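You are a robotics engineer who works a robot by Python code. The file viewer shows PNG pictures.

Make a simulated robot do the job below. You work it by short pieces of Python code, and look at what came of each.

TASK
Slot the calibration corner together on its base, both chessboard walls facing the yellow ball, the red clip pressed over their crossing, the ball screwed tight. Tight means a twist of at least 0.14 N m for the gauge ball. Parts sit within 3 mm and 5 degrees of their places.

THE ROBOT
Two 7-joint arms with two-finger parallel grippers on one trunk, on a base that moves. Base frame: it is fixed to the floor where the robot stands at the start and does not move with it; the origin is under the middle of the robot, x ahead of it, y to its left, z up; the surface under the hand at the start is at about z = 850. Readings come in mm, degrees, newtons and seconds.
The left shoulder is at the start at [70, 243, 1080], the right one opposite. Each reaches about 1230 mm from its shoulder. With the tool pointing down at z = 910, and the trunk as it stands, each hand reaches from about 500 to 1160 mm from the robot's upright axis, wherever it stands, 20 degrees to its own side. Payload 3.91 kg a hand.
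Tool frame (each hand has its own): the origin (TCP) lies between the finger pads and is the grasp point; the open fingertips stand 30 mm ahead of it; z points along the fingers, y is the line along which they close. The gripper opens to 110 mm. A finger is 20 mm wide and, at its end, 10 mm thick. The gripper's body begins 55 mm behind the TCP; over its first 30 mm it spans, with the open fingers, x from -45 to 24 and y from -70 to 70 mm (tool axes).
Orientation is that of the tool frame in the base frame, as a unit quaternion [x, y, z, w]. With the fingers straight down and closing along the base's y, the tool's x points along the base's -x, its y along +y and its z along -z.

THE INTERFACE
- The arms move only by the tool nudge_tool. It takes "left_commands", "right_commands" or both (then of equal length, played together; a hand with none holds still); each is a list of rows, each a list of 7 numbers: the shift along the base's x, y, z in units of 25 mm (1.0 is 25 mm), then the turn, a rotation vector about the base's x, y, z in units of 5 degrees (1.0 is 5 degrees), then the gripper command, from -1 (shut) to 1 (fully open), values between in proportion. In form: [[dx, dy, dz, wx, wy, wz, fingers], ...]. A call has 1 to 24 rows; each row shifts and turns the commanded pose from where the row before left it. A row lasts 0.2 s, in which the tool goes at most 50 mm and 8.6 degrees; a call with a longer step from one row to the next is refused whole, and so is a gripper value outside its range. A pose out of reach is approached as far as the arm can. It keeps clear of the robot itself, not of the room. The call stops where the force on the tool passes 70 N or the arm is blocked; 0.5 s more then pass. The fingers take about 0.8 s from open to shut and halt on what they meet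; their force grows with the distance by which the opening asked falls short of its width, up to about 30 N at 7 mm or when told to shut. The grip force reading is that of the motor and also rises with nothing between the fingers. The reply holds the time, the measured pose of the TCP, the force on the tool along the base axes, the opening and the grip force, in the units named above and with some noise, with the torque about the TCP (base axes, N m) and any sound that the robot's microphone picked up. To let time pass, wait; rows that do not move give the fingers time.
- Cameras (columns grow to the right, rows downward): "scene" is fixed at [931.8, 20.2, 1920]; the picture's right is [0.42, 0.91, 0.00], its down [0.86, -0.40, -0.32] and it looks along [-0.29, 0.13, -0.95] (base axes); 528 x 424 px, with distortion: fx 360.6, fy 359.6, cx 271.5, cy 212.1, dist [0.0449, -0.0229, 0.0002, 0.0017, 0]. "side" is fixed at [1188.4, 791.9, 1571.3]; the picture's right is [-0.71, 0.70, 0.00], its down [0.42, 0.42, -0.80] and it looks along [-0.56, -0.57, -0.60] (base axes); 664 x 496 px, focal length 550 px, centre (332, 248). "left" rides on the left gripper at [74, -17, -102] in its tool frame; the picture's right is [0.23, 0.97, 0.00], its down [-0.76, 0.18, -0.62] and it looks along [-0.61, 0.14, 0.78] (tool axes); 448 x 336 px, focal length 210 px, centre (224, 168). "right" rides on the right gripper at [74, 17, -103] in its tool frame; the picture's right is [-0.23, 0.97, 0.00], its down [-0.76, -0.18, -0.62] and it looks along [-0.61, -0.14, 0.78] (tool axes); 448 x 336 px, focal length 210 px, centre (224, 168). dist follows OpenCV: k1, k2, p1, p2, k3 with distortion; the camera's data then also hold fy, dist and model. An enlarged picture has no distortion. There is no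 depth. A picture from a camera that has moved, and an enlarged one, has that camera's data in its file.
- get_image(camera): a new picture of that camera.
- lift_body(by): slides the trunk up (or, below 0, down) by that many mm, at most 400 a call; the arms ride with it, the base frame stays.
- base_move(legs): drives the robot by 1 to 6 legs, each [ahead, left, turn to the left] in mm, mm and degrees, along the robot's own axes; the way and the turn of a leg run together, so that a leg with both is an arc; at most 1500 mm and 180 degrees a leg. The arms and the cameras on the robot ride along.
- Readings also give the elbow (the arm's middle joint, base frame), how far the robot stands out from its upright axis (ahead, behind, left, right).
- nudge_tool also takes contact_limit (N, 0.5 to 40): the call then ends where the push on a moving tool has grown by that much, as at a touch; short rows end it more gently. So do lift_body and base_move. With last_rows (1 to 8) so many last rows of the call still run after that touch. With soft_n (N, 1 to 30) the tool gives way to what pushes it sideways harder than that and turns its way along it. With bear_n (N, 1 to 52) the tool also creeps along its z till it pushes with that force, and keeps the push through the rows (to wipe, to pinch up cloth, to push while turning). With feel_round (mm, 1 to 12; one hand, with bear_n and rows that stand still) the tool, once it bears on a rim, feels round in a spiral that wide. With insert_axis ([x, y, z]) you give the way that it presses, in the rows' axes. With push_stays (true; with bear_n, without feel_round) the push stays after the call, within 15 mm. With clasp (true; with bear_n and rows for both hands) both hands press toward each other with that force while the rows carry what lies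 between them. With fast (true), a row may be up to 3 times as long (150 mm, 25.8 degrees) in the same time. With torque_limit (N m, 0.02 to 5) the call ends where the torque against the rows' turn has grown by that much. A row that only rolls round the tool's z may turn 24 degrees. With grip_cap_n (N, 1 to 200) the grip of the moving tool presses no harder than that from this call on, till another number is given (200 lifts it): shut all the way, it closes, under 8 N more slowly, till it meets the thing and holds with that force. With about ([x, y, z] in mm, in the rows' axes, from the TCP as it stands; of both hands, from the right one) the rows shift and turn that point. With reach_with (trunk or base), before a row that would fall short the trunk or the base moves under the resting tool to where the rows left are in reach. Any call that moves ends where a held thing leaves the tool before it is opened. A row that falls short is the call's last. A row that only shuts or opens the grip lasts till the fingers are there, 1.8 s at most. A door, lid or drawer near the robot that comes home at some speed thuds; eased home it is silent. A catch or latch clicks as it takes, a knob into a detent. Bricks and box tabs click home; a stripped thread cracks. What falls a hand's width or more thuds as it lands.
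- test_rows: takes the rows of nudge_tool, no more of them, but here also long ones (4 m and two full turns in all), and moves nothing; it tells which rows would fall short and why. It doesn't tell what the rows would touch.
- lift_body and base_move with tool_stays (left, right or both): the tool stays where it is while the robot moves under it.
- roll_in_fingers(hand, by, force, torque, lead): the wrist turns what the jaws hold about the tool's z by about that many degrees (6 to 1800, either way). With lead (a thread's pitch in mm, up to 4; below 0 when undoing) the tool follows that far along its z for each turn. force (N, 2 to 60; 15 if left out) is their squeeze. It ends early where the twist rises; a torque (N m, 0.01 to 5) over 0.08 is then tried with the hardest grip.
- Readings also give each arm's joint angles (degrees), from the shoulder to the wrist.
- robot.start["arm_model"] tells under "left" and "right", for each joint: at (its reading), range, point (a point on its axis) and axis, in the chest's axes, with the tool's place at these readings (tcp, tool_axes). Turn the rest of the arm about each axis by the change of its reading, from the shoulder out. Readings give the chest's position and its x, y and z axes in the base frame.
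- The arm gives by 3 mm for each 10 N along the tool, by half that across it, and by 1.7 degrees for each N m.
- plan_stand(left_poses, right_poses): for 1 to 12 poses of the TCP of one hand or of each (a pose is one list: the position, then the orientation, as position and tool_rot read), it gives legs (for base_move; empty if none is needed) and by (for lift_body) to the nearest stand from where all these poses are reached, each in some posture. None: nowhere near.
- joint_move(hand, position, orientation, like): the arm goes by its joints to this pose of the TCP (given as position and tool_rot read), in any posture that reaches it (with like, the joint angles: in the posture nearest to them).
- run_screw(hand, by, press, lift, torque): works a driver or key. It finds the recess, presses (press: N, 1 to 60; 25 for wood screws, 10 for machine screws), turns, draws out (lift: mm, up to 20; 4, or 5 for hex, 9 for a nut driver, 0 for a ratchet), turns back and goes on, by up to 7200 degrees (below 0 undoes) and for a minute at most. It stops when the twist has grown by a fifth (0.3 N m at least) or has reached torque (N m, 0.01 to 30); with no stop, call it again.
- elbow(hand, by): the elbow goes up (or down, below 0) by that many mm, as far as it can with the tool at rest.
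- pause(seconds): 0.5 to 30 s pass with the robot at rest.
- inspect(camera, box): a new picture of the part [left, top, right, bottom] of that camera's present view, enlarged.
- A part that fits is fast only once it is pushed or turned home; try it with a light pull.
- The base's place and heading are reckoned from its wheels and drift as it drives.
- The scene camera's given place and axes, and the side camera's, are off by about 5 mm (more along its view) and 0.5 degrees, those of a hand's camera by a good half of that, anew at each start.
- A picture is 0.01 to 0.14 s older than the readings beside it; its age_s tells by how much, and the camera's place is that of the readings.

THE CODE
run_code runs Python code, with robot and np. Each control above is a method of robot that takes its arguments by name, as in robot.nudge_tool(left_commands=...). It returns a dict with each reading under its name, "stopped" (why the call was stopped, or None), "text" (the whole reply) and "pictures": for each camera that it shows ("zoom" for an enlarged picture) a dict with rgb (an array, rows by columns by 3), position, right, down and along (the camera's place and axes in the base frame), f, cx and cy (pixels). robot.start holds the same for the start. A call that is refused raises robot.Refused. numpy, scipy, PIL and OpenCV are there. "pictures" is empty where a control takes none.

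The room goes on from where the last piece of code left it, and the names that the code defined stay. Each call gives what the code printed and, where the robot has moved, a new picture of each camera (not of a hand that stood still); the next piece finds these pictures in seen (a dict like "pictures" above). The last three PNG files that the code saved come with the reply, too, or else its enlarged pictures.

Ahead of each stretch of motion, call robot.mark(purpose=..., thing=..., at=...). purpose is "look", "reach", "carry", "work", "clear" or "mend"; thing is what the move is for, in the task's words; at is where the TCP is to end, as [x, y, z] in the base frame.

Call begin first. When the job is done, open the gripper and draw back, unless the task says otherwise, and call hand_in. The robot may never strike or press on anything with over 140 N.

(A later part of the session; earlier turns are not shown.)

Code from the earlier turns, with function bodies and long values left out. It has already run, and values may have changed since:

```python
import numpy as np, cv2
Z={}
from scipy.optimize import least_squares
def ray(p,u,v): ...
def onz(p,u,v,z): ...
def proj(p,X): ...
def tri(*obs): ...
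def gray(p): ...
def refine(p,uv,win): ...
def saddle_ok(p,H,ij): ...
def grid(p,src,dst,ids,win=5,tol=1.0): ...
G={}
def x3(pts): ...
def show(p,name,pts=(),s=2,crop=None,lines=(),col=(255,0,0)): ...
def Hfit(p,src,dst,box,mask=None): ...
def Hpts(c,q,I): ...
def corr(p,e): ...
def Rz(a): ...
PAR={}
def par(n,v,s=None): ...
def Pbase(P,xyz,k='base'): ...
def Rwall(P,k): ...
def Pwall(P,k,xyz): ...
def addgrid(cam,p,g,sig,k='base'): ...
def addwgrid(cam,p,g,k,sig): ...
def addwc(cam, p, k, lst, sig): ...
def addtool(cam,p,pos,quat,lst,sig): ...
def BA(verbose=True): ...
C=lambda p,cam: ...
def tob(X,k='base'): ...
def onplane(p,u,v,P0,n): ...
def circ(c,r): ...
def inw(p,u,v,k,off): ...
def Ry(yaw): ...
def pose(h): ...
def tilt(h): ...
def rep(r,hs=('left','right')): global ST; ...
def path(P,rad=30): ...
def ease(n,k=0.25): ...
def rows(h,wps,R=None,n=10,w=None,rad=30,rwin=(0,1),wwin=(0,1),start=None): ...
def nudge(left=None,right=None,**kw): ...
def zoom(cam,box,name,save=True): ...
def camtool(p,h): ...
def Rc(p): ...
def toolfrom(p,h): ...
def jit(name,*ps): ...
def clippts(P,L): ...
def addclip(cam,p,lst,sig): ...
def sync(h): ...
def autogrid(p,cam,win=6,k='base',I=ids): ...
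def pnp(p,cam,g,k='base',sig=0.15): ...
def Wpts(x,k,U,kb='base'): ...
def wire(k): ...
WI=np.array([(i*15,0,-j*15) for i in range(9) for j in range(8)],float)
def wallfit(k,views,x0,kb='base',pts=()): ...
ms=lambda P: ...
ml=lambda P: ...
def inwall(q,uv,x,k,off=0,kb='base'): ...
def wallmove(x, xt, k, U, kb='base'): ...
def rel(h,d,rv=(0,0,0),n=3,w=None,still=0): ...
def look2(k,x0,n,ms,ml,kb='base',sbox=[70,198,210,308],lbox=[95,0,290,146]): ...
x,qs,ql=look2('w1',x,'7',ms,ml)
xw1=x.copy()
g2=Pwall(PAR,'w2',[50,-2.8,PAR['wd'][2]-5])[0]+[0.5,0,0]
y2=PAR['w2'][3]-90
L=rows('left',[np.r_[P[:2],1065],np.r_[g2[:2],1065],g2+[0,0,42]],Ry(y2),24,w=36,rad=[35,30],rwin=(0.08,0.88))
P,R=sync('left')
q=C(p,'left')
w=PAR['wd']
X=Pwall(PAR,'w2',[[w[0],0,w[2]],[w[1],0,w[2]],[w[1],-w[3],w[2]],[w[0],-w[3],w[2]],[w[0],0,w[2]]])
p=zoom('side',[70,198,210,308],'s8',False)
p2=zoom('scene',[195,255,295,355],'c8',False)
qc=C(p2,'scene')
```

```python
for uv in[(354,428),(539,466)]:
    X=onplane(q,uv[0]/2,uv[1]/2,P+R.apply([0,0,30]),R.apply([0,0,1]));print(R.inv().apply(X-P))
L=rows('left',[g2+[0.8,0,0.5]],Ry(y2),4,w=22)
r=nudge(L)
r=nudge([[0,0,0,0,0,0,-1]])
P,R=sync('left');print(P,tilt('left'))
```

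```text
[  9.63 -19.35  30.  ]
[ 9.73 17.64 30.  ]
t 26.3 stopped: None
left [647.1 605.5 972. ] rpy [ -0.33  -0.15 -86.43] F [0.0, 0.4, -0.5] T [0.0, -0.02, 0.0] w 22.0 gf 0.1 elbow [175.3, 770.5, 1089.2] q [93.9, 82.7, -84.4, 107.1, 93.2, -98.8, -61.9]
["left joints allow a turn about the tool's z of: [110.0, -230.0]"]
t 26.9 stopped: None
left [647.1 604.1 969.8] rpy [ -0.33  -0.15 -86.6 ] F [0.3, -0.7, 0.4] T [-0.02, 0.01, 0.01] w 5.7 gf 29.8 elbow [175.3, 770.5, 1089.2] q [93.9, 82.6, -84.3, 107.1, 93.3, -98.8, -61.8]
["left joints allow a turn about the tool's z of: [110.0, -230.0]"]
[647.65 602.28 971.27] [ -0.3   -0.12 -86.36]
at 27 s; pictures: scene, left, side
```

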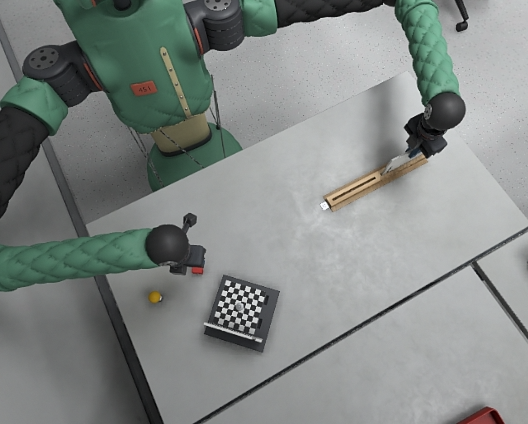

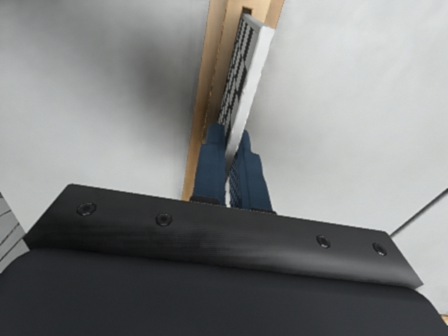

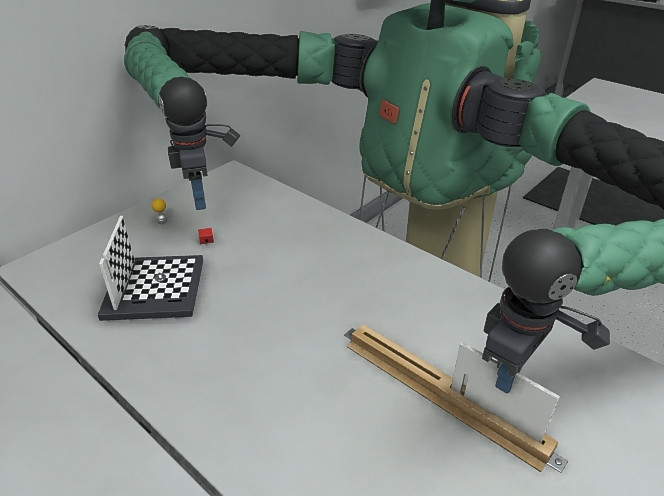

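```python
by=PAR['base'][3];yf2=by-180
h2=Pbase(PAR,[51.3,-7,228.5])[0]+[0.5,0.5,0];print(h2)
robot.mark(purpose='carry',thing='second chessboard wall to cross the first over the two short slots',at=[h2[0],h2[1],975])
mid=P*0.35+h2*0.65;mid[2]=1125
L=rows('left',[P+[0,0,85],mid,h2+[0,0,29],h2],Ry(yf2),24,rad=[40,100,40],rwin=(0.12,0.85))
print(robot.test_rows(left_commands=L)['text'])
r=nudge(L)
P,R=sync('left');print(P,tilt('left'),yf2)
p=zoom('side',[60,140,260,320],'s9',False);show(p,'a',s=2)
p=zoom('left',[120,0,320,200],'l9',False);show(p,'b',s=3)
```

```text
[ 888.11    5.48 1096.03]
every row is in reach
t 32.8 stopped: None
left [ 889.     8.4 1094.4] rpy [  0.07   0.15 -41.11] F [-0.2, 0.0, -0.8] T [-0.02, 0.01, -0.02] w 5.7 gf 30.2 elbow [573.7, 397.9, 1201.2] q [103.7, 20.7, -87.7, 76.3, 100.3, -99.5, 15.7]
["left joints allow a turn about the tool's z of: [180.0, -160.0]"]
[ 889.1     6.99 1094.39] [  0.18   0.13 -40.9 ] -40.96496506874442
at 33 s; pictures: scene, left, side, a.png, b.png
```

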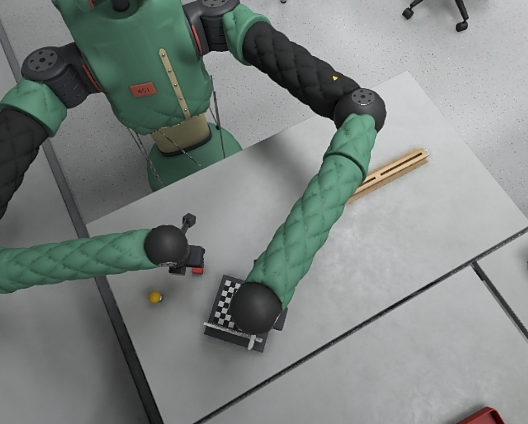

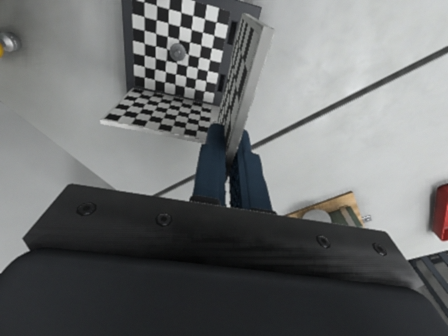

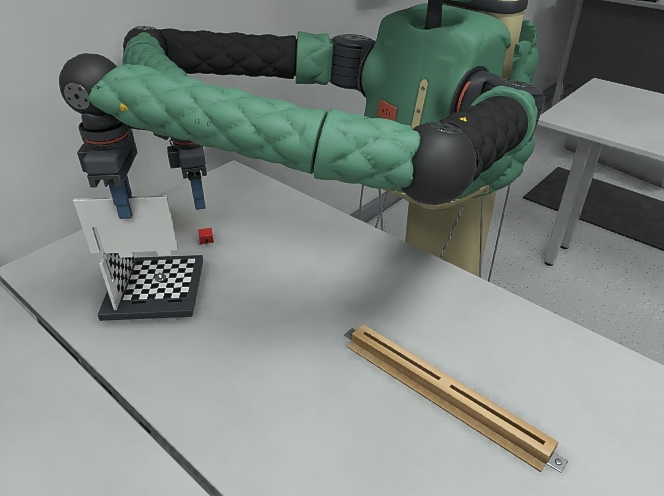

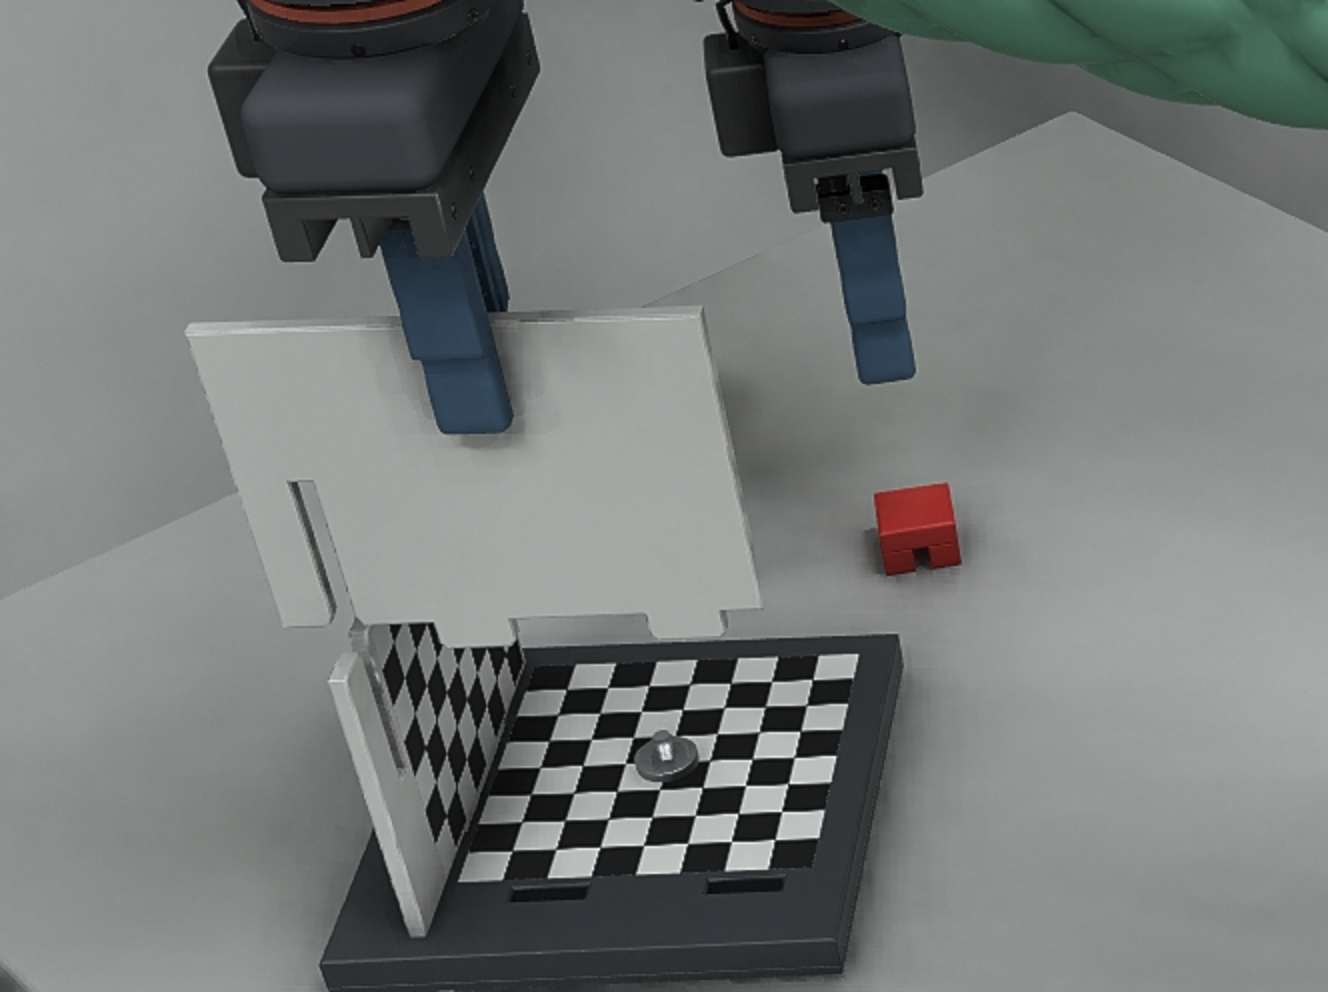

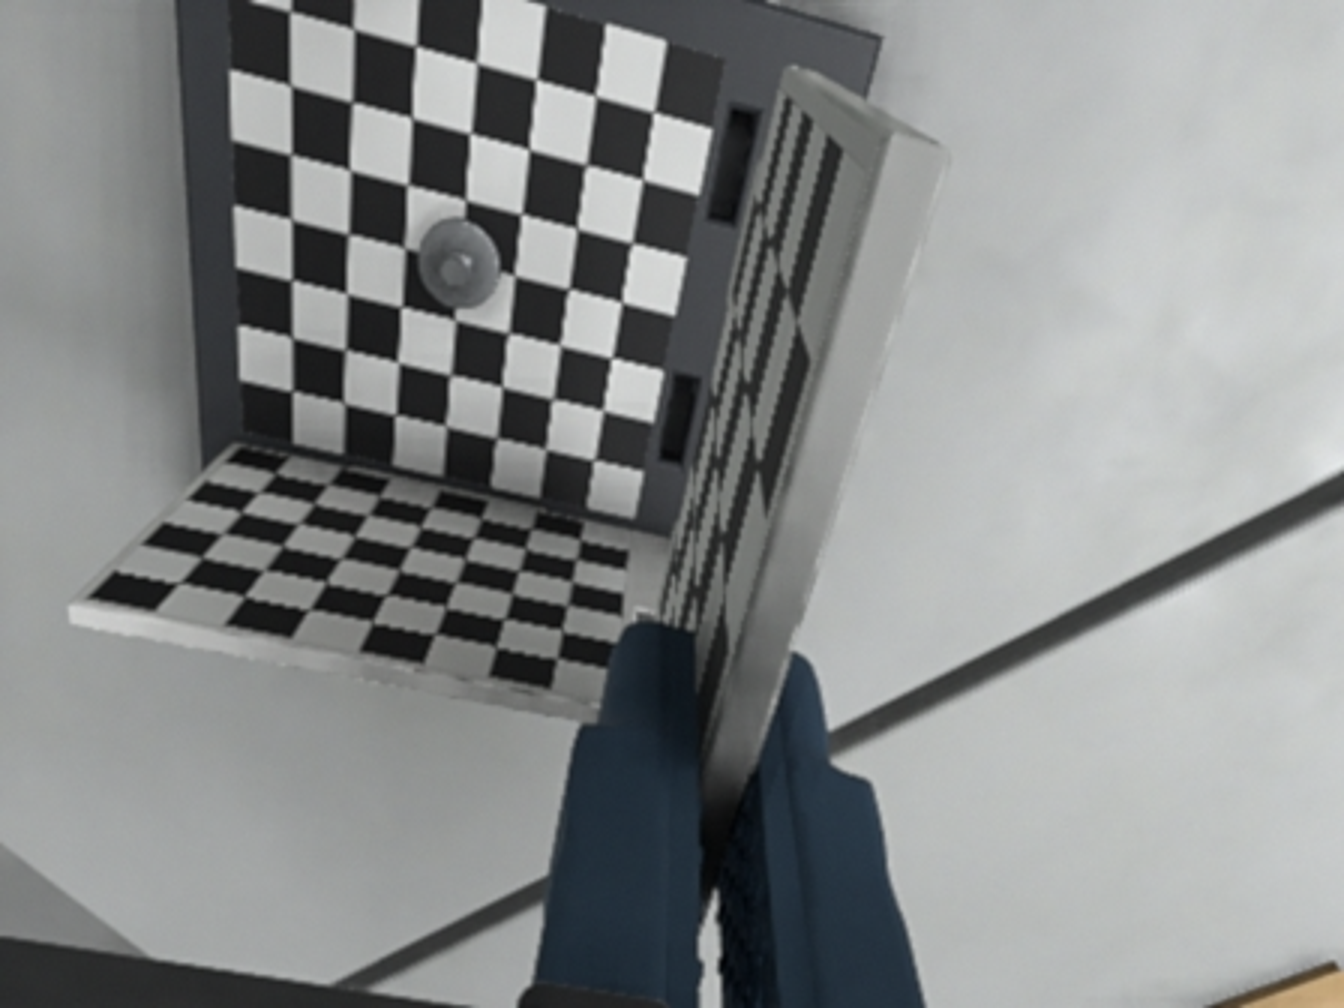

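```python
pl=zoom('left',[120,0,290,140],'l9b',False);G['l9b']=autogrid(pl,'left');ql=pnp(pl,'left',G['l9b'])
ps=zoom('side',[68,190,208,310],'s9b',False);G['s9b']=autogrid(ps,'side');qs=pnp(ps,'side',G['s9b'])
ml2=lambda P:(P[:,0]>68-P[:,1]*0.45)
Us=np.array([(-27,-6,3.3),(-27,0,3.3),(122.3,0,3.3),(-27,-6,-106),(122.3,-6,-106),(-10.9,-6,-50),(-3,-6,-50)],float)
uvs=np.array([(188,337),(186,323),(703,306),(283,628),(762,608),(287,481),(314,480)])/2
q9=C(Z['s9'],'side');q9['position'],q9['right'],q9['down'],q9['along']=qs['position'],qs['right'],qs['down'],qs['along']
x=wallfit('w2',[(ql,ml2)],[0,-5.5,227,0,0,0],pts=[(q9,Us,uvs)])
print(proj(q9,Wpts(x,'w2',Us))-uvs)
def wire2():
    o=[(-27,-106),(-27,3.3),(122.3,3.3),(122.3,-106),(110,-106),(110,-116),(86,-116),(86,-106),(44,-106),(44,-116),(20,-116),(20,-106),(-3.5,-106),(-3.5,-50),(-10.5,-50),(-10.5,-106),(-27,-106)]
    return [np.array([(a,-6,b) for a,b in o],float)]
show(qs,'a',[],2,lines=[proj(qs,Wpts(x,'w2',l)) for l in wire2()]+[proj(qs,Wpts(xw1,'w1',l)) for l in wire('w1')])
show(ql,'b',proj(ql,Wpts(x,'w2',WI)).tolist()+proj(ql,Wpts(xw1,'w1',WI)).tolist(),3,lines=[proj(ql,Wpts(x,'w2',l)) for l in wire('w2')])
p=zoom('side',[80,235,125,272],'s9t',False);show(p,'c',s=1.5)
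```

```text
grid n 44 of 44 rms 0.079
pnp left [-0.9  -1.37 -1.17 -0.07  0.01  0.03] rms 0.082
grid n 44 of 45 rms 0.109
pnp side [ 0.25  0.22 -0.65  0.01 -0.    0.01] rms 0.131
wall [  0.57  -4.32 224.47  -0.11  -0.41  -0.03] ncc [0.76]
[[-1.7  -1.27]
 [ 2.47  0.38]
 [-0.56 -0.45]
 [ 0.24  0.73]
 [-0.19  0.83]
 [ 0.7   0.22]
 [ 0.39  0.2 ]]
at 33 s; pictures: a.png, b.png, c.png
```

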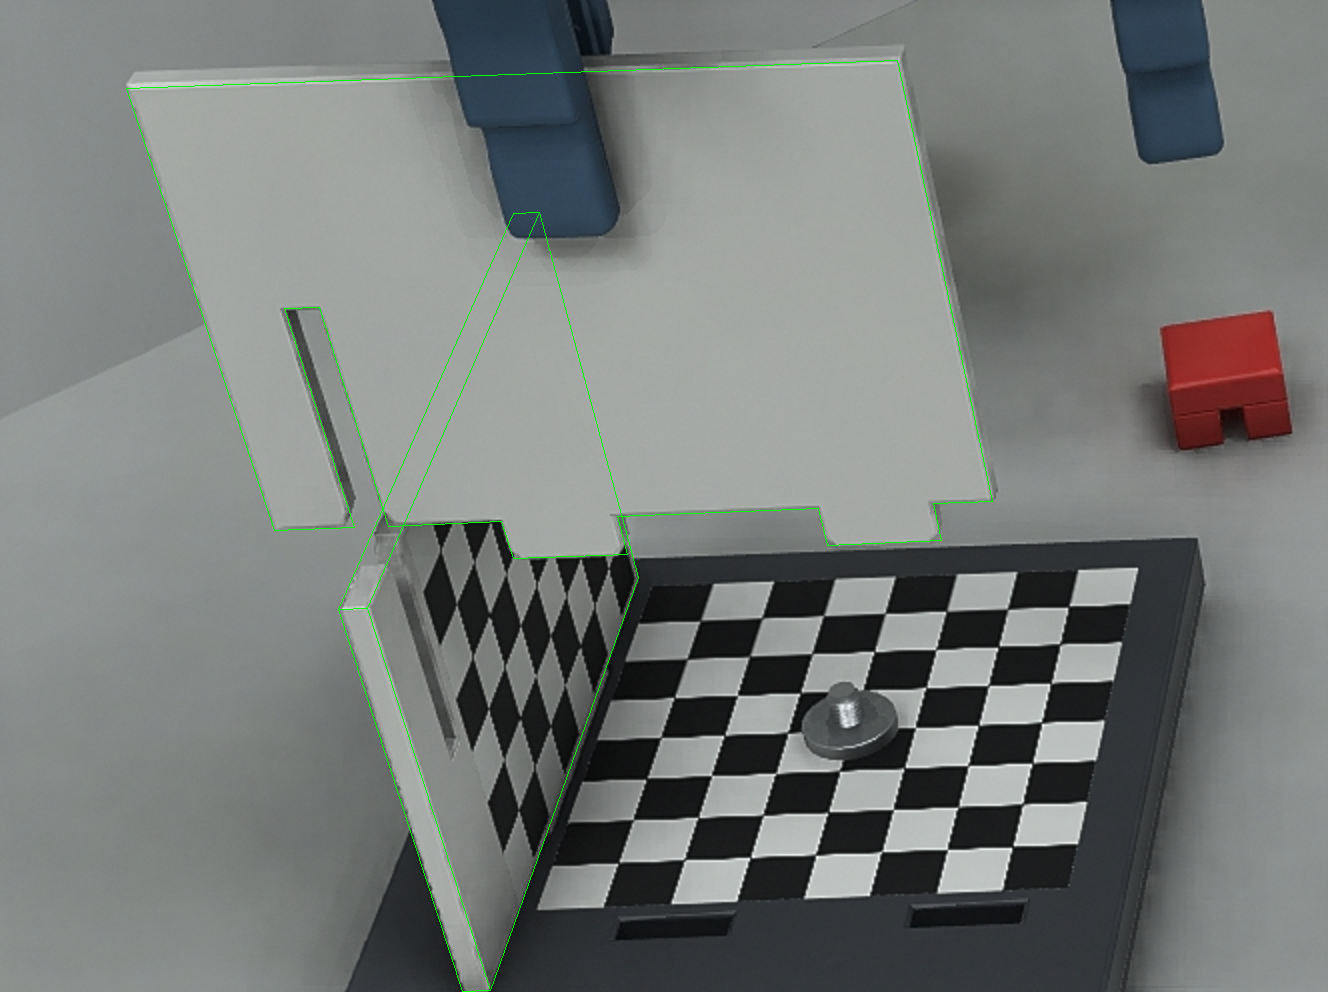

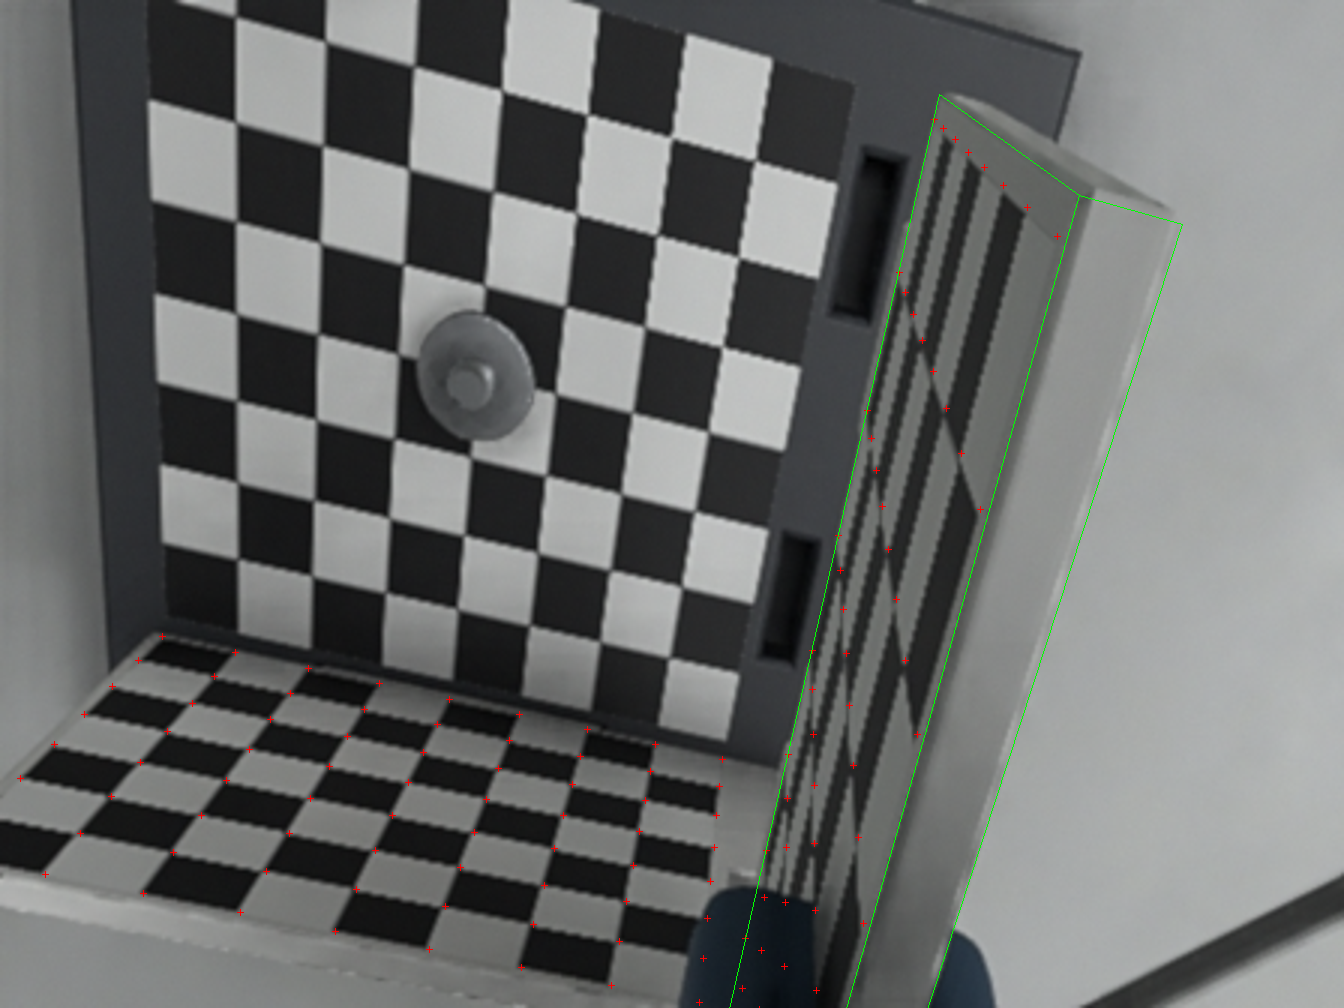

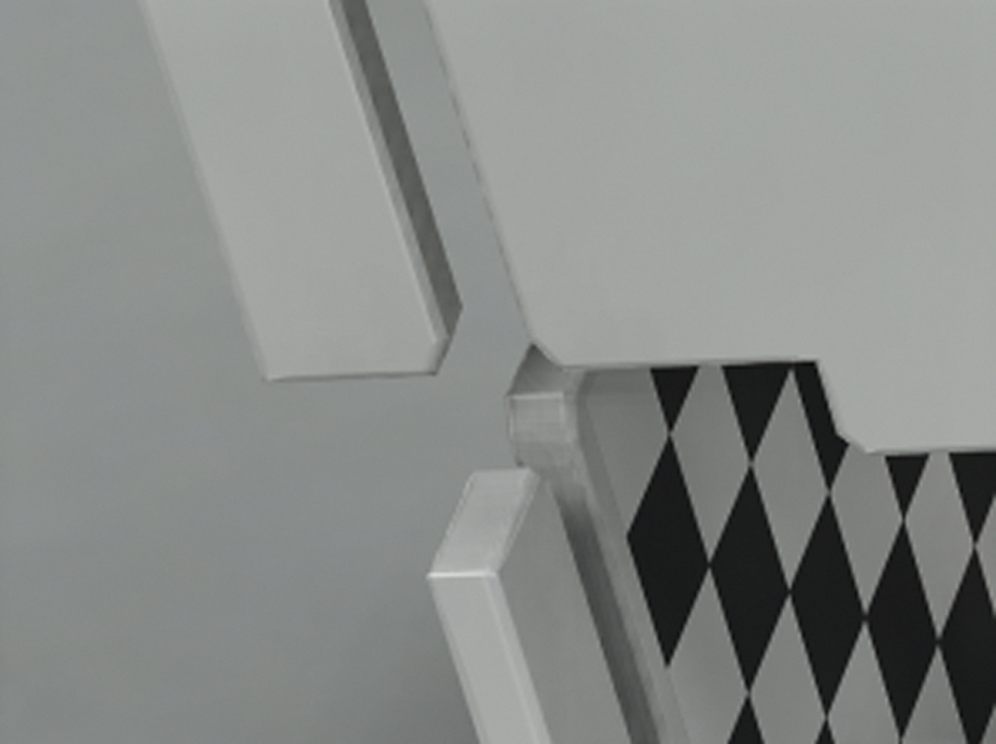

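```python
robot.mark(purpose='work',thing='slide the second chessboard wall down over the first into its slots',at=[888.5,6,975])
xt=np.array([-0.1,-4.1,219.5,0,0,0])
d,rv=wallmove(x,xt,'w2',[51.3,-3,0]);print(d,rv)
L=rel('left',d,rv,2)+[[0,0,-a/25,0,0,0,-1] for a in [3,3,4]+[5]*17+[3]]
r=nudge(L,contact_limit=8)
def look3(x0,n,ml=ml2):
    pl=zoom('left',[95,0,290,146],'l'+n,False);G['l'+n]=autogrid(pl,'left');ql=pnp(pl,'left',G['l'+n])
    ps=zoom('side',[80,215,215,325],'s'+n,False);q=C(ps,'side')
    for k in('position','right','down','along'):q[k]=qs[k]
    return ql,q
ql,q10=look3(x,'10')
# wall is fixed to the hand camera: carry its pose over
def carry(x,qa,qb,k):
    U=np.r_[np.zeros((1,3)),np.eye(3)*100];X=Wpts(x,k,U)
    X2=(Rc(qb)*Rc(qa).inv()).apply(X-qa['position'])+qb['position']
    return least_squares(lambda y:(Wpts(y,k,U)-X2).ravel(),x).x
qa=pnp(Z['l9b'],'left',G['l9b']);x9=x.copy()
x=carry(x9,qa,ql,'w2');print(x)
x=wallfit('w2',[(ql,ml2)],x,pts=[(q10,Us,proj(q10,Wpts(x,'w2',Us)))])
show(q10,'a',[],2,lines=[proj(q10,Wpts(x,'w2',l)) for l in wire2()]+[proj(q10,Wpts(xw1,'w1',l)) for l in wire('w1')])
show(ql,'b',proj(ql,Wpts(x,'w2',WI)).tolist()+proj(ql,Wpts(xw1,'w1',WI)).tolist(),2,lines=[proj(ql,Wpts(x,'w2',l)) for l in wire('w2')])
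p=zoom('side',[120,275,195,315],'s10t',False);show(p,'c',s=1.5)
```

```text
[ 0.33 -0.63 -5.35] [-0.36 -0.24  0.03]
t 37.8 stopped: None
left [888.3   6.  990.6] rpy [  0.23  -0.28 -40.97] F [-0.6, -0.8, -0.9] T [-0.01, 0.04, -0.04] w 5.7 gf 29.9 elbow [579.6, 411.7, 1152.5] q [98.2, 22.2, -90.3, 80.1, 96.1, -93.4, 17.1]
["left joints allow a turn about the tool's z of: [180.0, -160.0]"]
grid n 42 of 42 rms 0.095
pnp left [ 0.48 -1.33  0.27 -0.14  0.03  0.07] rms 0.103
pnp left [-0.9  -1.37 -1.17 -0.07  0.01  0.03] rms 0.082
[  0.27  -4.57 122.07  -0.26   0.02  -0.08]
wall [  0.28  -4.51 121.99  -0.26   0.    -0.12] ncc [0.75]
at 38 s; pictures: scene, left, side, a.png, b.png, c.png
```

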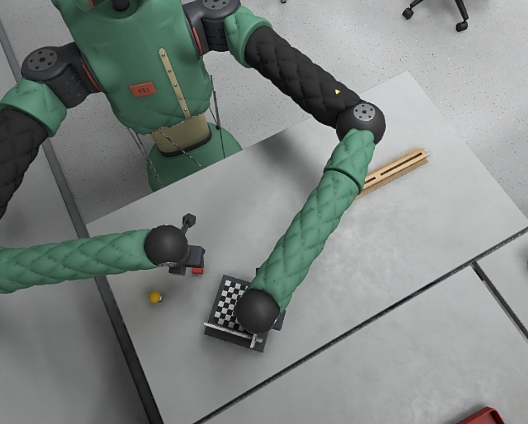

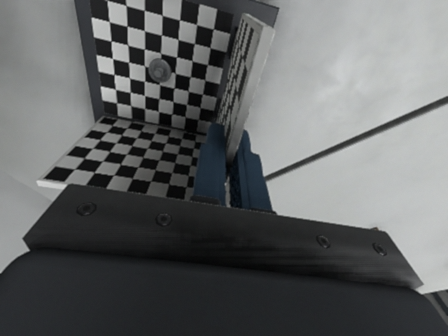

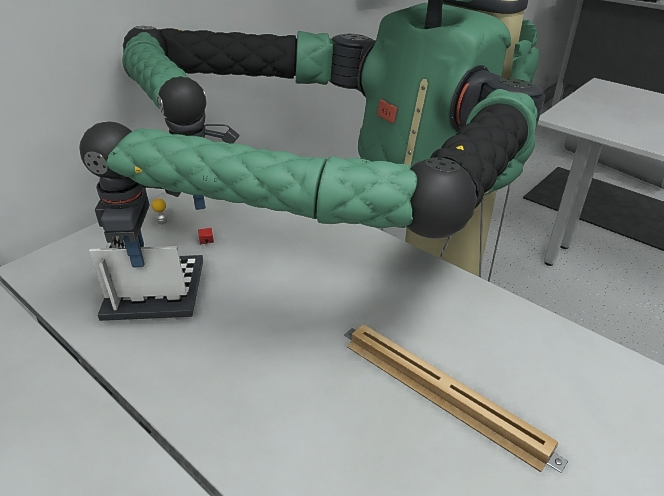

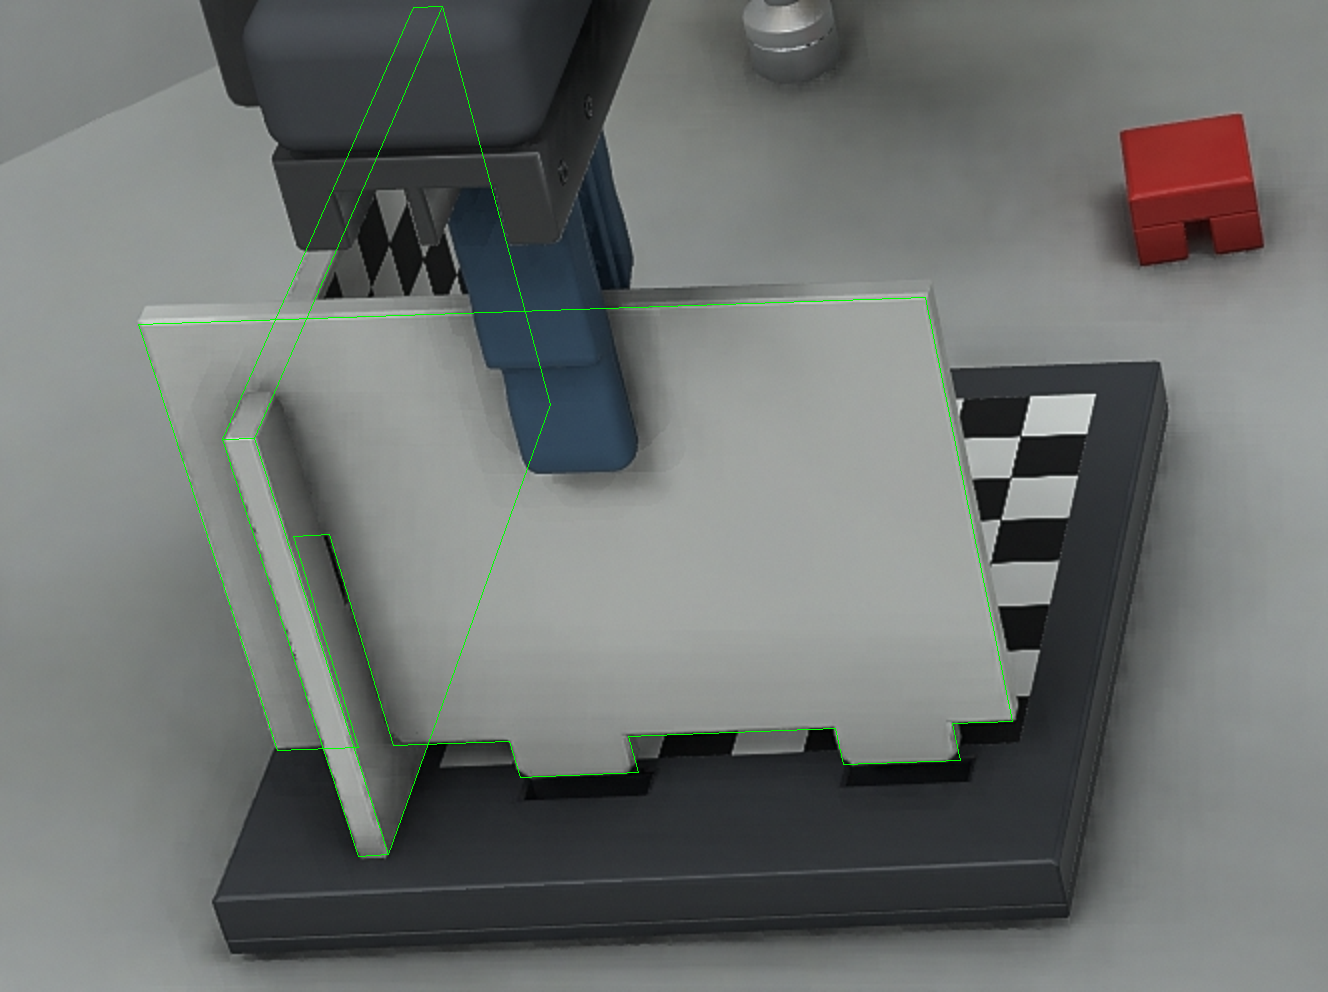

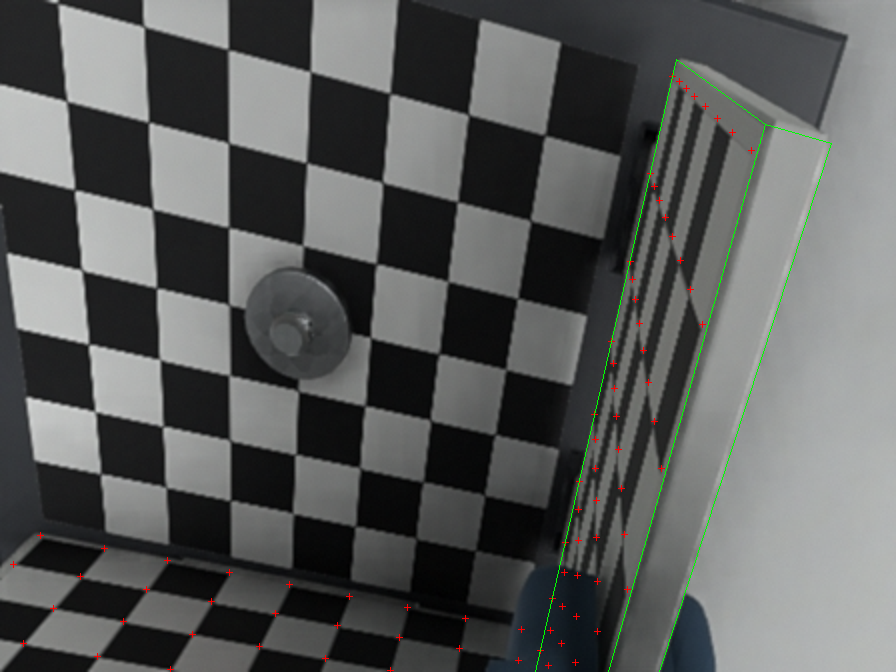

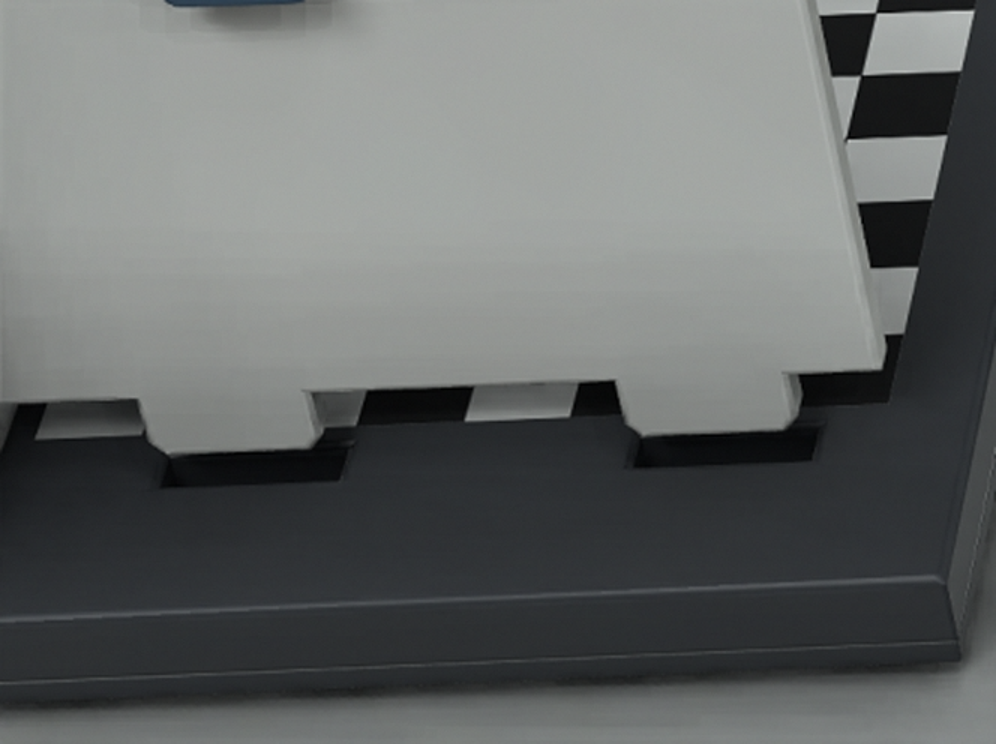

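```python
xt=np.array([0.0,-4.05,118.5,0,0,0])
d,rv=wallmove(x,xt,'w2',[51.3,-3,0]);print(d,rv)
L=rel('left',d,rv,2)+[[0,0,-2/25,0,0,0,-1]]*10
r=nudge(L,contact_limit=15)
ql,q11=look3(x,'11');x=carry(x9,qa,ql,'w2');print(x)
show(q11,'a',[],2,lines=[proj(q11,Wpts(x,'w2',l)) for l in wire2()]+[proj(q11,Wpts(xw1,'w1',l)) for l in wire('w1')])
p=zoom('side',[90,245,135,285],'s11t',False);show(p,'c',s=1.5)
```

```text
[-0.16 -0.6  -3.5 ] [-0.19  0.17  0.12]
t 41.0 stopped: stopped in row 12 (left hand): the force on the tool changed by as much as was asked; the commanded pose now lies on the row's line, as far along as the tool got
left [890.    6.3 974.7] rpy [ -0.21  -0.08 -40.6 ] F [-2.0, 2.9, 2.5] T [0.09, -0.02, -0.03] w 5.7 gf 30.0 elbow [581.3, 409.5, 1143.3] q [97.3, 22.1, -90.7, 80.0, 95.9, -92.6, 17.3]
["left joints allow a turn about the tool's z of: [180.0, -150.0]", "stopped in row 12 (left hand): the force on the tool changed by as much as was asked; the commanded pose now lies on the row's line, as far along as the tool got"]
grid n 43 of 43 rms 0.119
pnp left [-0.47 -1.72 -1.18 -0.05 -0.18  0.06] rms 0.121
[ -0.65  -4.39 105.97   0.3   -0.18   0.19]
at 41 s; pictures: scene, left, side, a.png, c.png
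```

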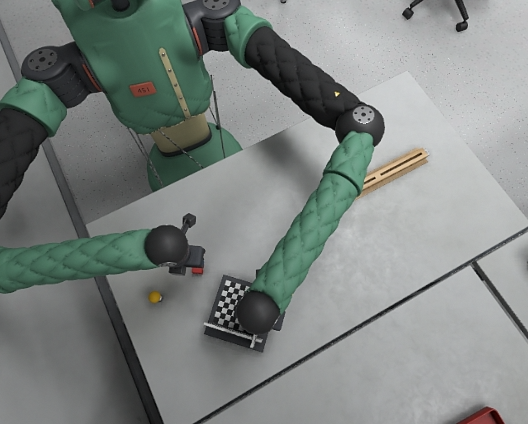

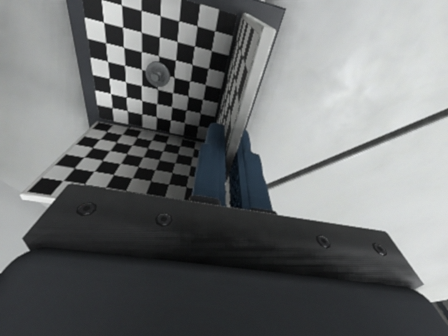

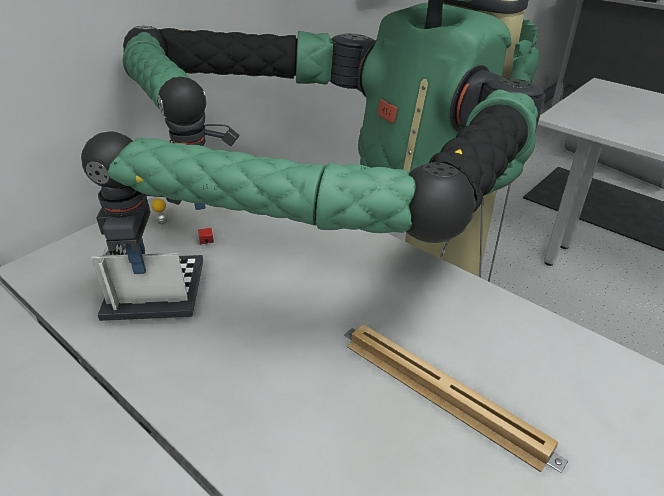

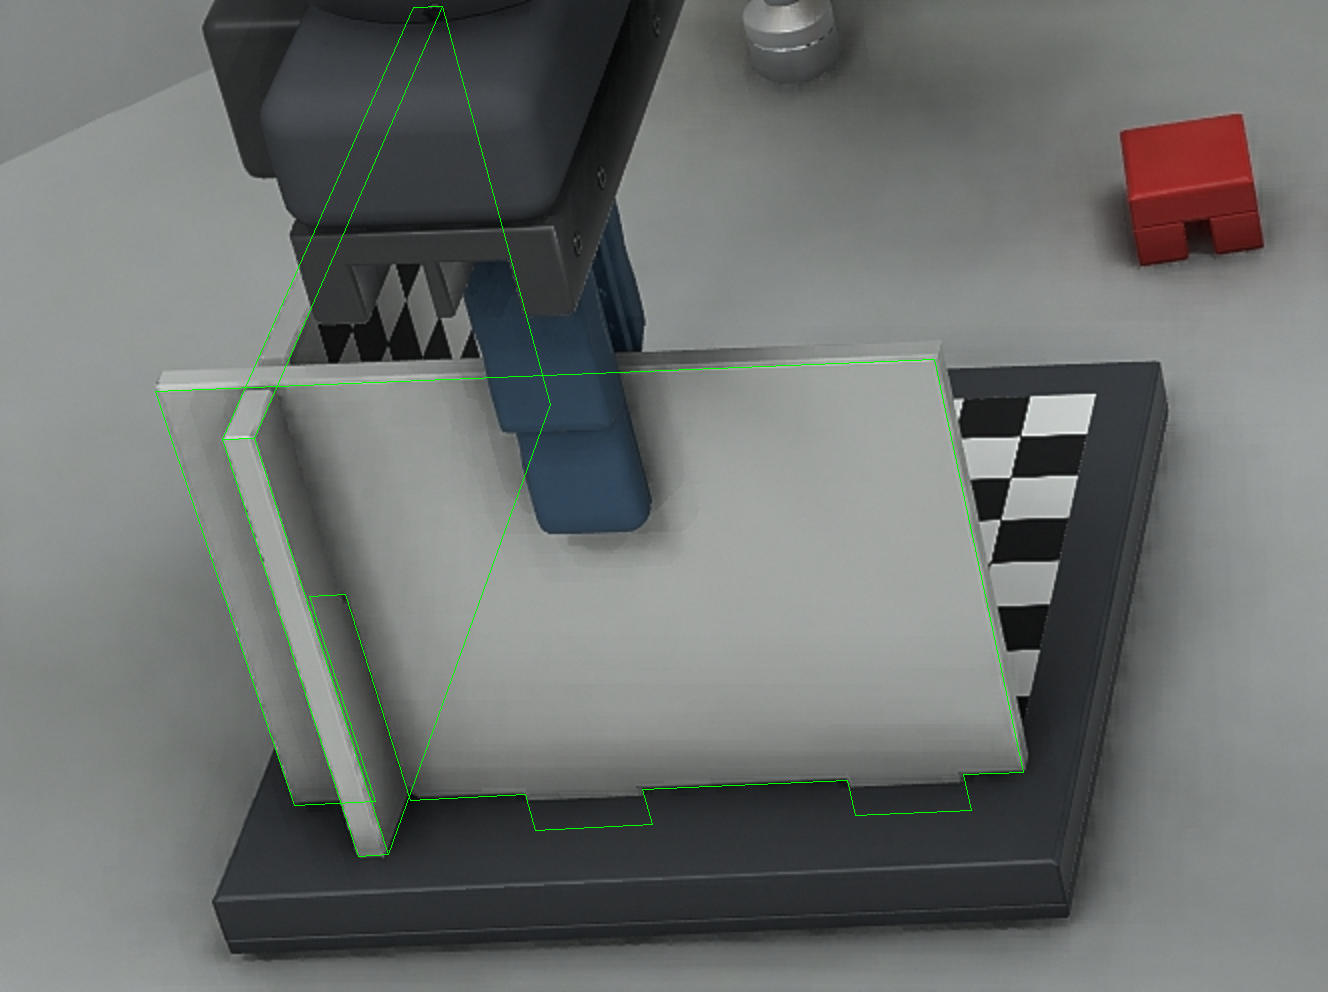

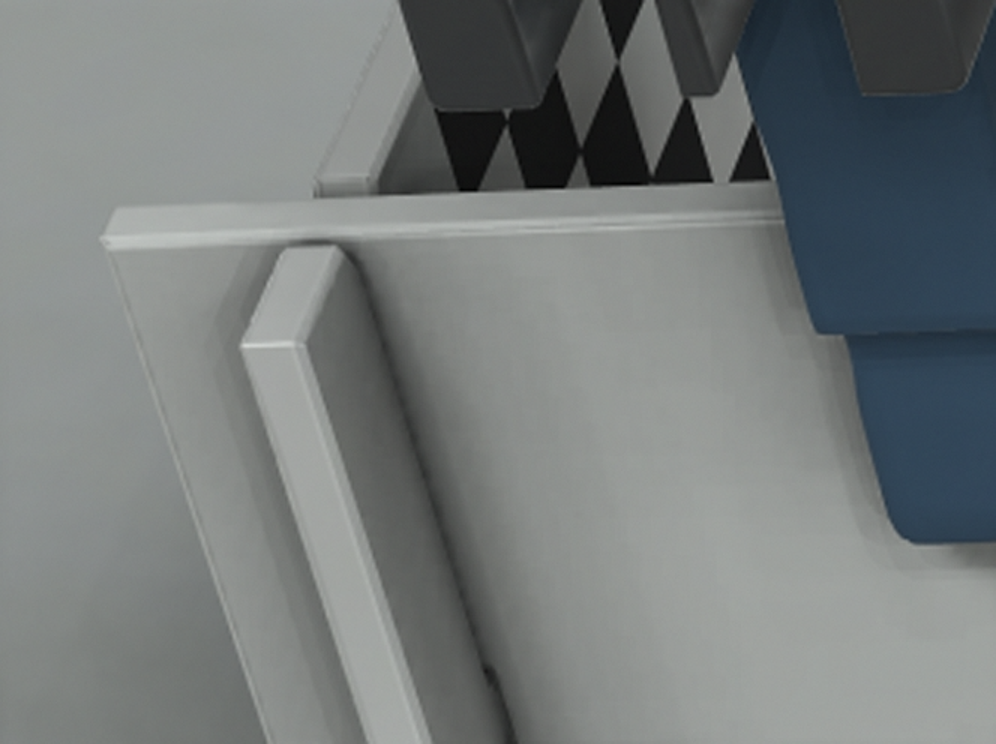

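```python
xw2=x.copy()
park=Pbase(PAR,[265,-7,255])[0];print(park)
robot.mark(purpose='clear',thing='second chessboard wall',at=park.tolist())
r=nudge([[0,0,0,0,0,0,30/55-1]])
P,R=sync('left');Pr,Rr_=sync('right');print(P,Pr,tilt('right'))
pr=zoom('right',[150,50,310,170],'r12',False);q=C(pr,'right')
cp=clippts(PAR,[(-1,-1,0),(-1,1,0),(1,1,0),(1,-1,0),(-1,-1,0)])
fl=[proj(q,Rr_.apply([[10,s*28,-20],[10,s*28,30],[-10,s*28,30],[-10,s*28,-20]])+Pr) for s in(-1,1)]
show(q,'a',s=3,lines=[proj(q,cp)]+fl)
```

```text
[ 726.24  145.08 1122.53]
t 42.2 stopped: None
left [889.7   6.5 974.7] rpy [ -0.07  -0.15 -40.75] F [-1.2, 0.0, -0.6] T [-0.02, 0.01, 0.0] w 29.7 gf 0.0 elbow [581.7, 414.3, 1142.2] q [97.3, 22.2, -90.7, 80.2, 95.8, -92.6, 17.4]
["left joints allow a turn about the tool's z of: [180.0, -150.0]"]
[889.88   6.17 975.84] [ 685.07 -114.69  981.87] [  0.23   0.05 -29.05]
at 42 s; pictures: scene, left, side, a.png
```

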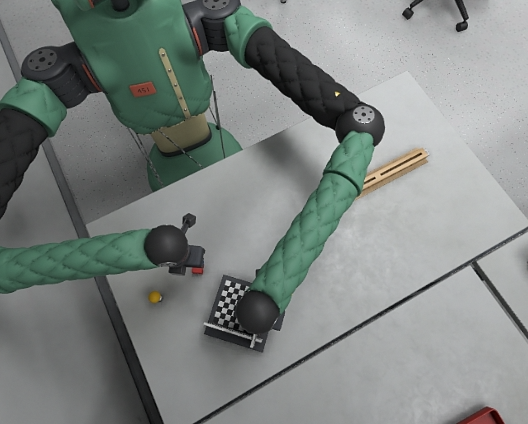

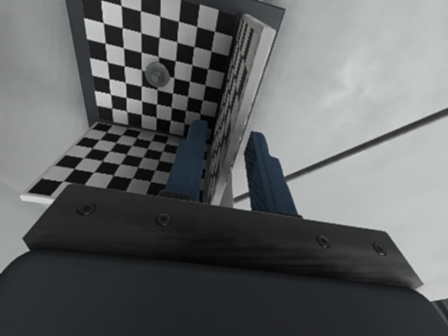

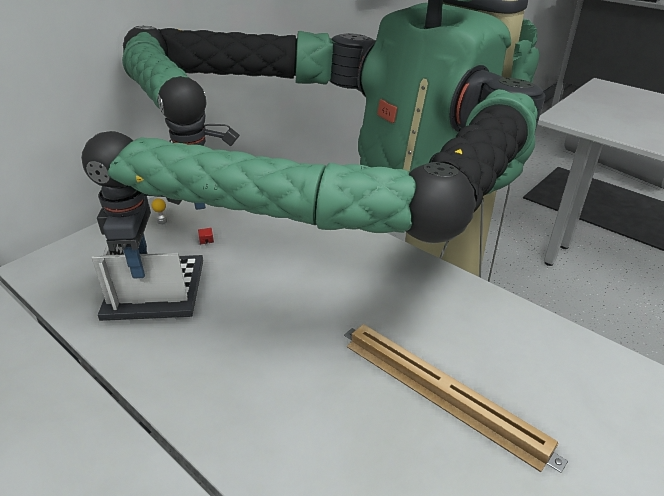

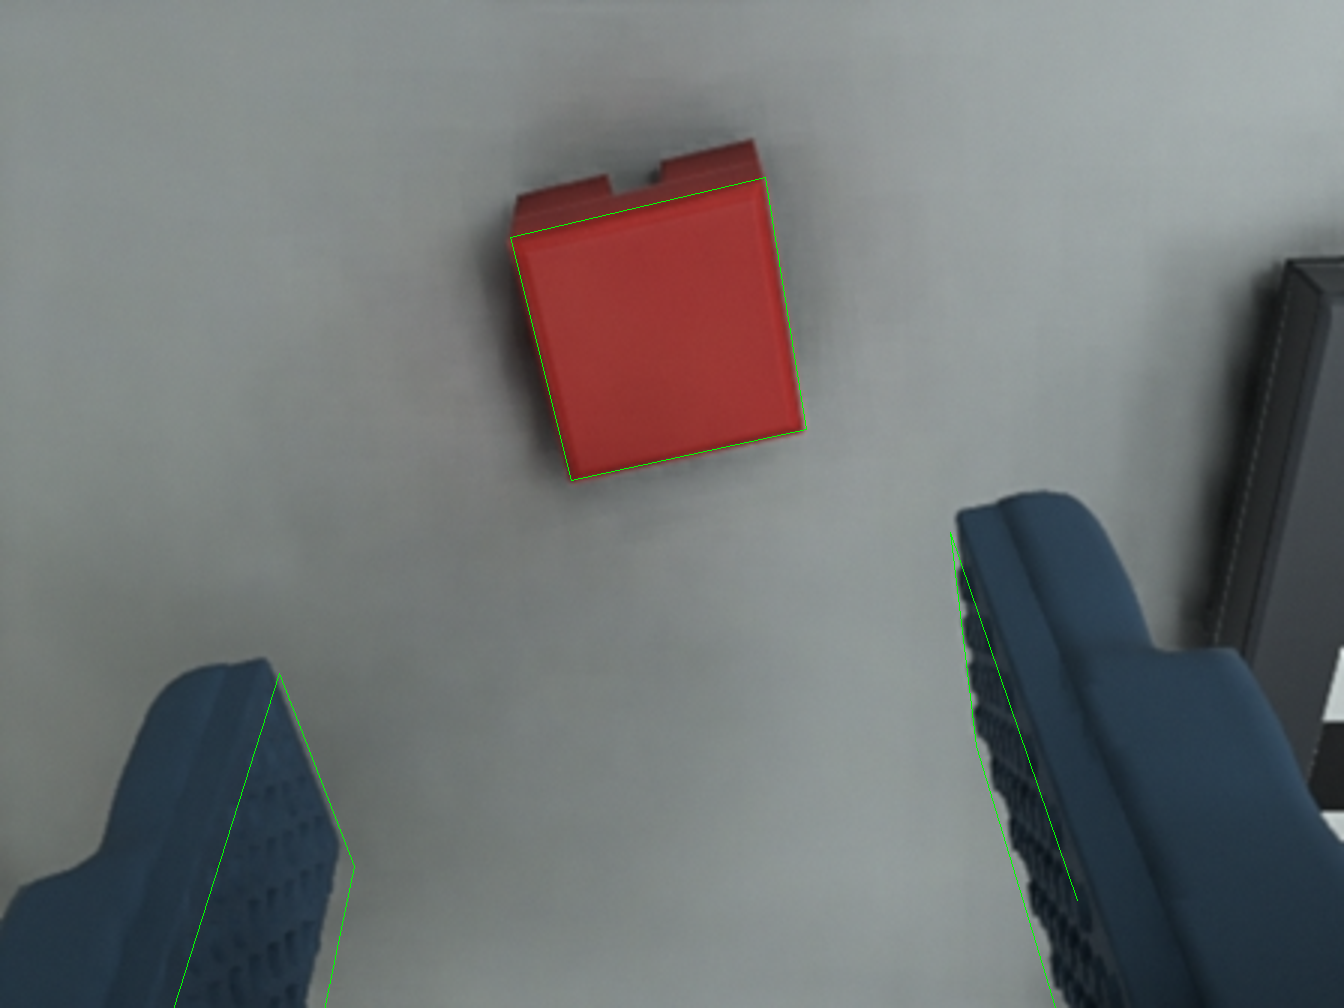

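```python
cc=PAR['clip'];gc=np.array([cc[0]+1.0,cc[1]-1.5,cc[2]-7+30+3])
robot.mark(purpose='reach',thing='red clip (left hand draws back from the walls)',at=(gc-[0,0,3]).tolist())
L=rows('left',[P+[0,0,85],park],None,11,w=110,rad=40,wwin=(0.25,1))
Rw=rows('right',[gc+[0,0,40],gc],Ry(cc[3]),11,w=48,rad=20,rwin=(0,0.6))
r=nudge(L,Rw)
Pr,Rr_=sync('right');print(Pr,tilt('right'))
pr=zoom('right',[170,80,290,185],'r13',False);q=C(pr,'right')
fl=[proj(q,Rr_.apply([[10,s*24,-20],[10,s*24,30],[-10,s*24,30],[-10,s*24,-20]])+Pr) for s in(-1,1)]
show(q,'a',s=2.5,lines=[proj(q,cp)]+fl)
ps=zoom('side',[180,205,232,252],'s13',False);q2=C(ps,'side')
fl=[proj(q2,Rr_.apply([[10,s,10],[10,s,30],[-10,s,30],[-10,s,10]])+Pr) for s in(-24,34)]
show(q2,'b',s=1.5,lines=[proj(q2,cp)]+fl)
```

```text
t 45.5 stopped: None
left [ 723.2  145.4 1122.4] rpy [  0.01  -0.36 -40.71] F [-0.7, 0.7, -0.4] T [0.01, 0.0, 0.02] w 109.5 gf 0.2 elbow [478.1, 574.3, 1205.9] q [106.3, 41.8, -84.4, 105.4, 105.6, -101.7, 25.1]
right [ 685.3 -108.7  895.5] rpy [  0.03  -0.11 -29.66] F [-0.8, 0.0, -0.6] T [-0.01, 0.01, 0.03] w 49.1 gf 0.2 elbow [497.7, -575.3, 1091.8] q [91.8, 41.9, -90.7, 115.5, -89.2, 89.8, -76.8]
["left joints allow a turn about the tool's z of: [200.0, -150.0]", "right joints allow a turn about the tool's z of: [250.0, -90.0]"]
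[ 686.22 -109.24  897.01] [ -0.04  -0.23 -29.65]
at 46 s; pictures: scene, right, left, side, a.png, b.png
```

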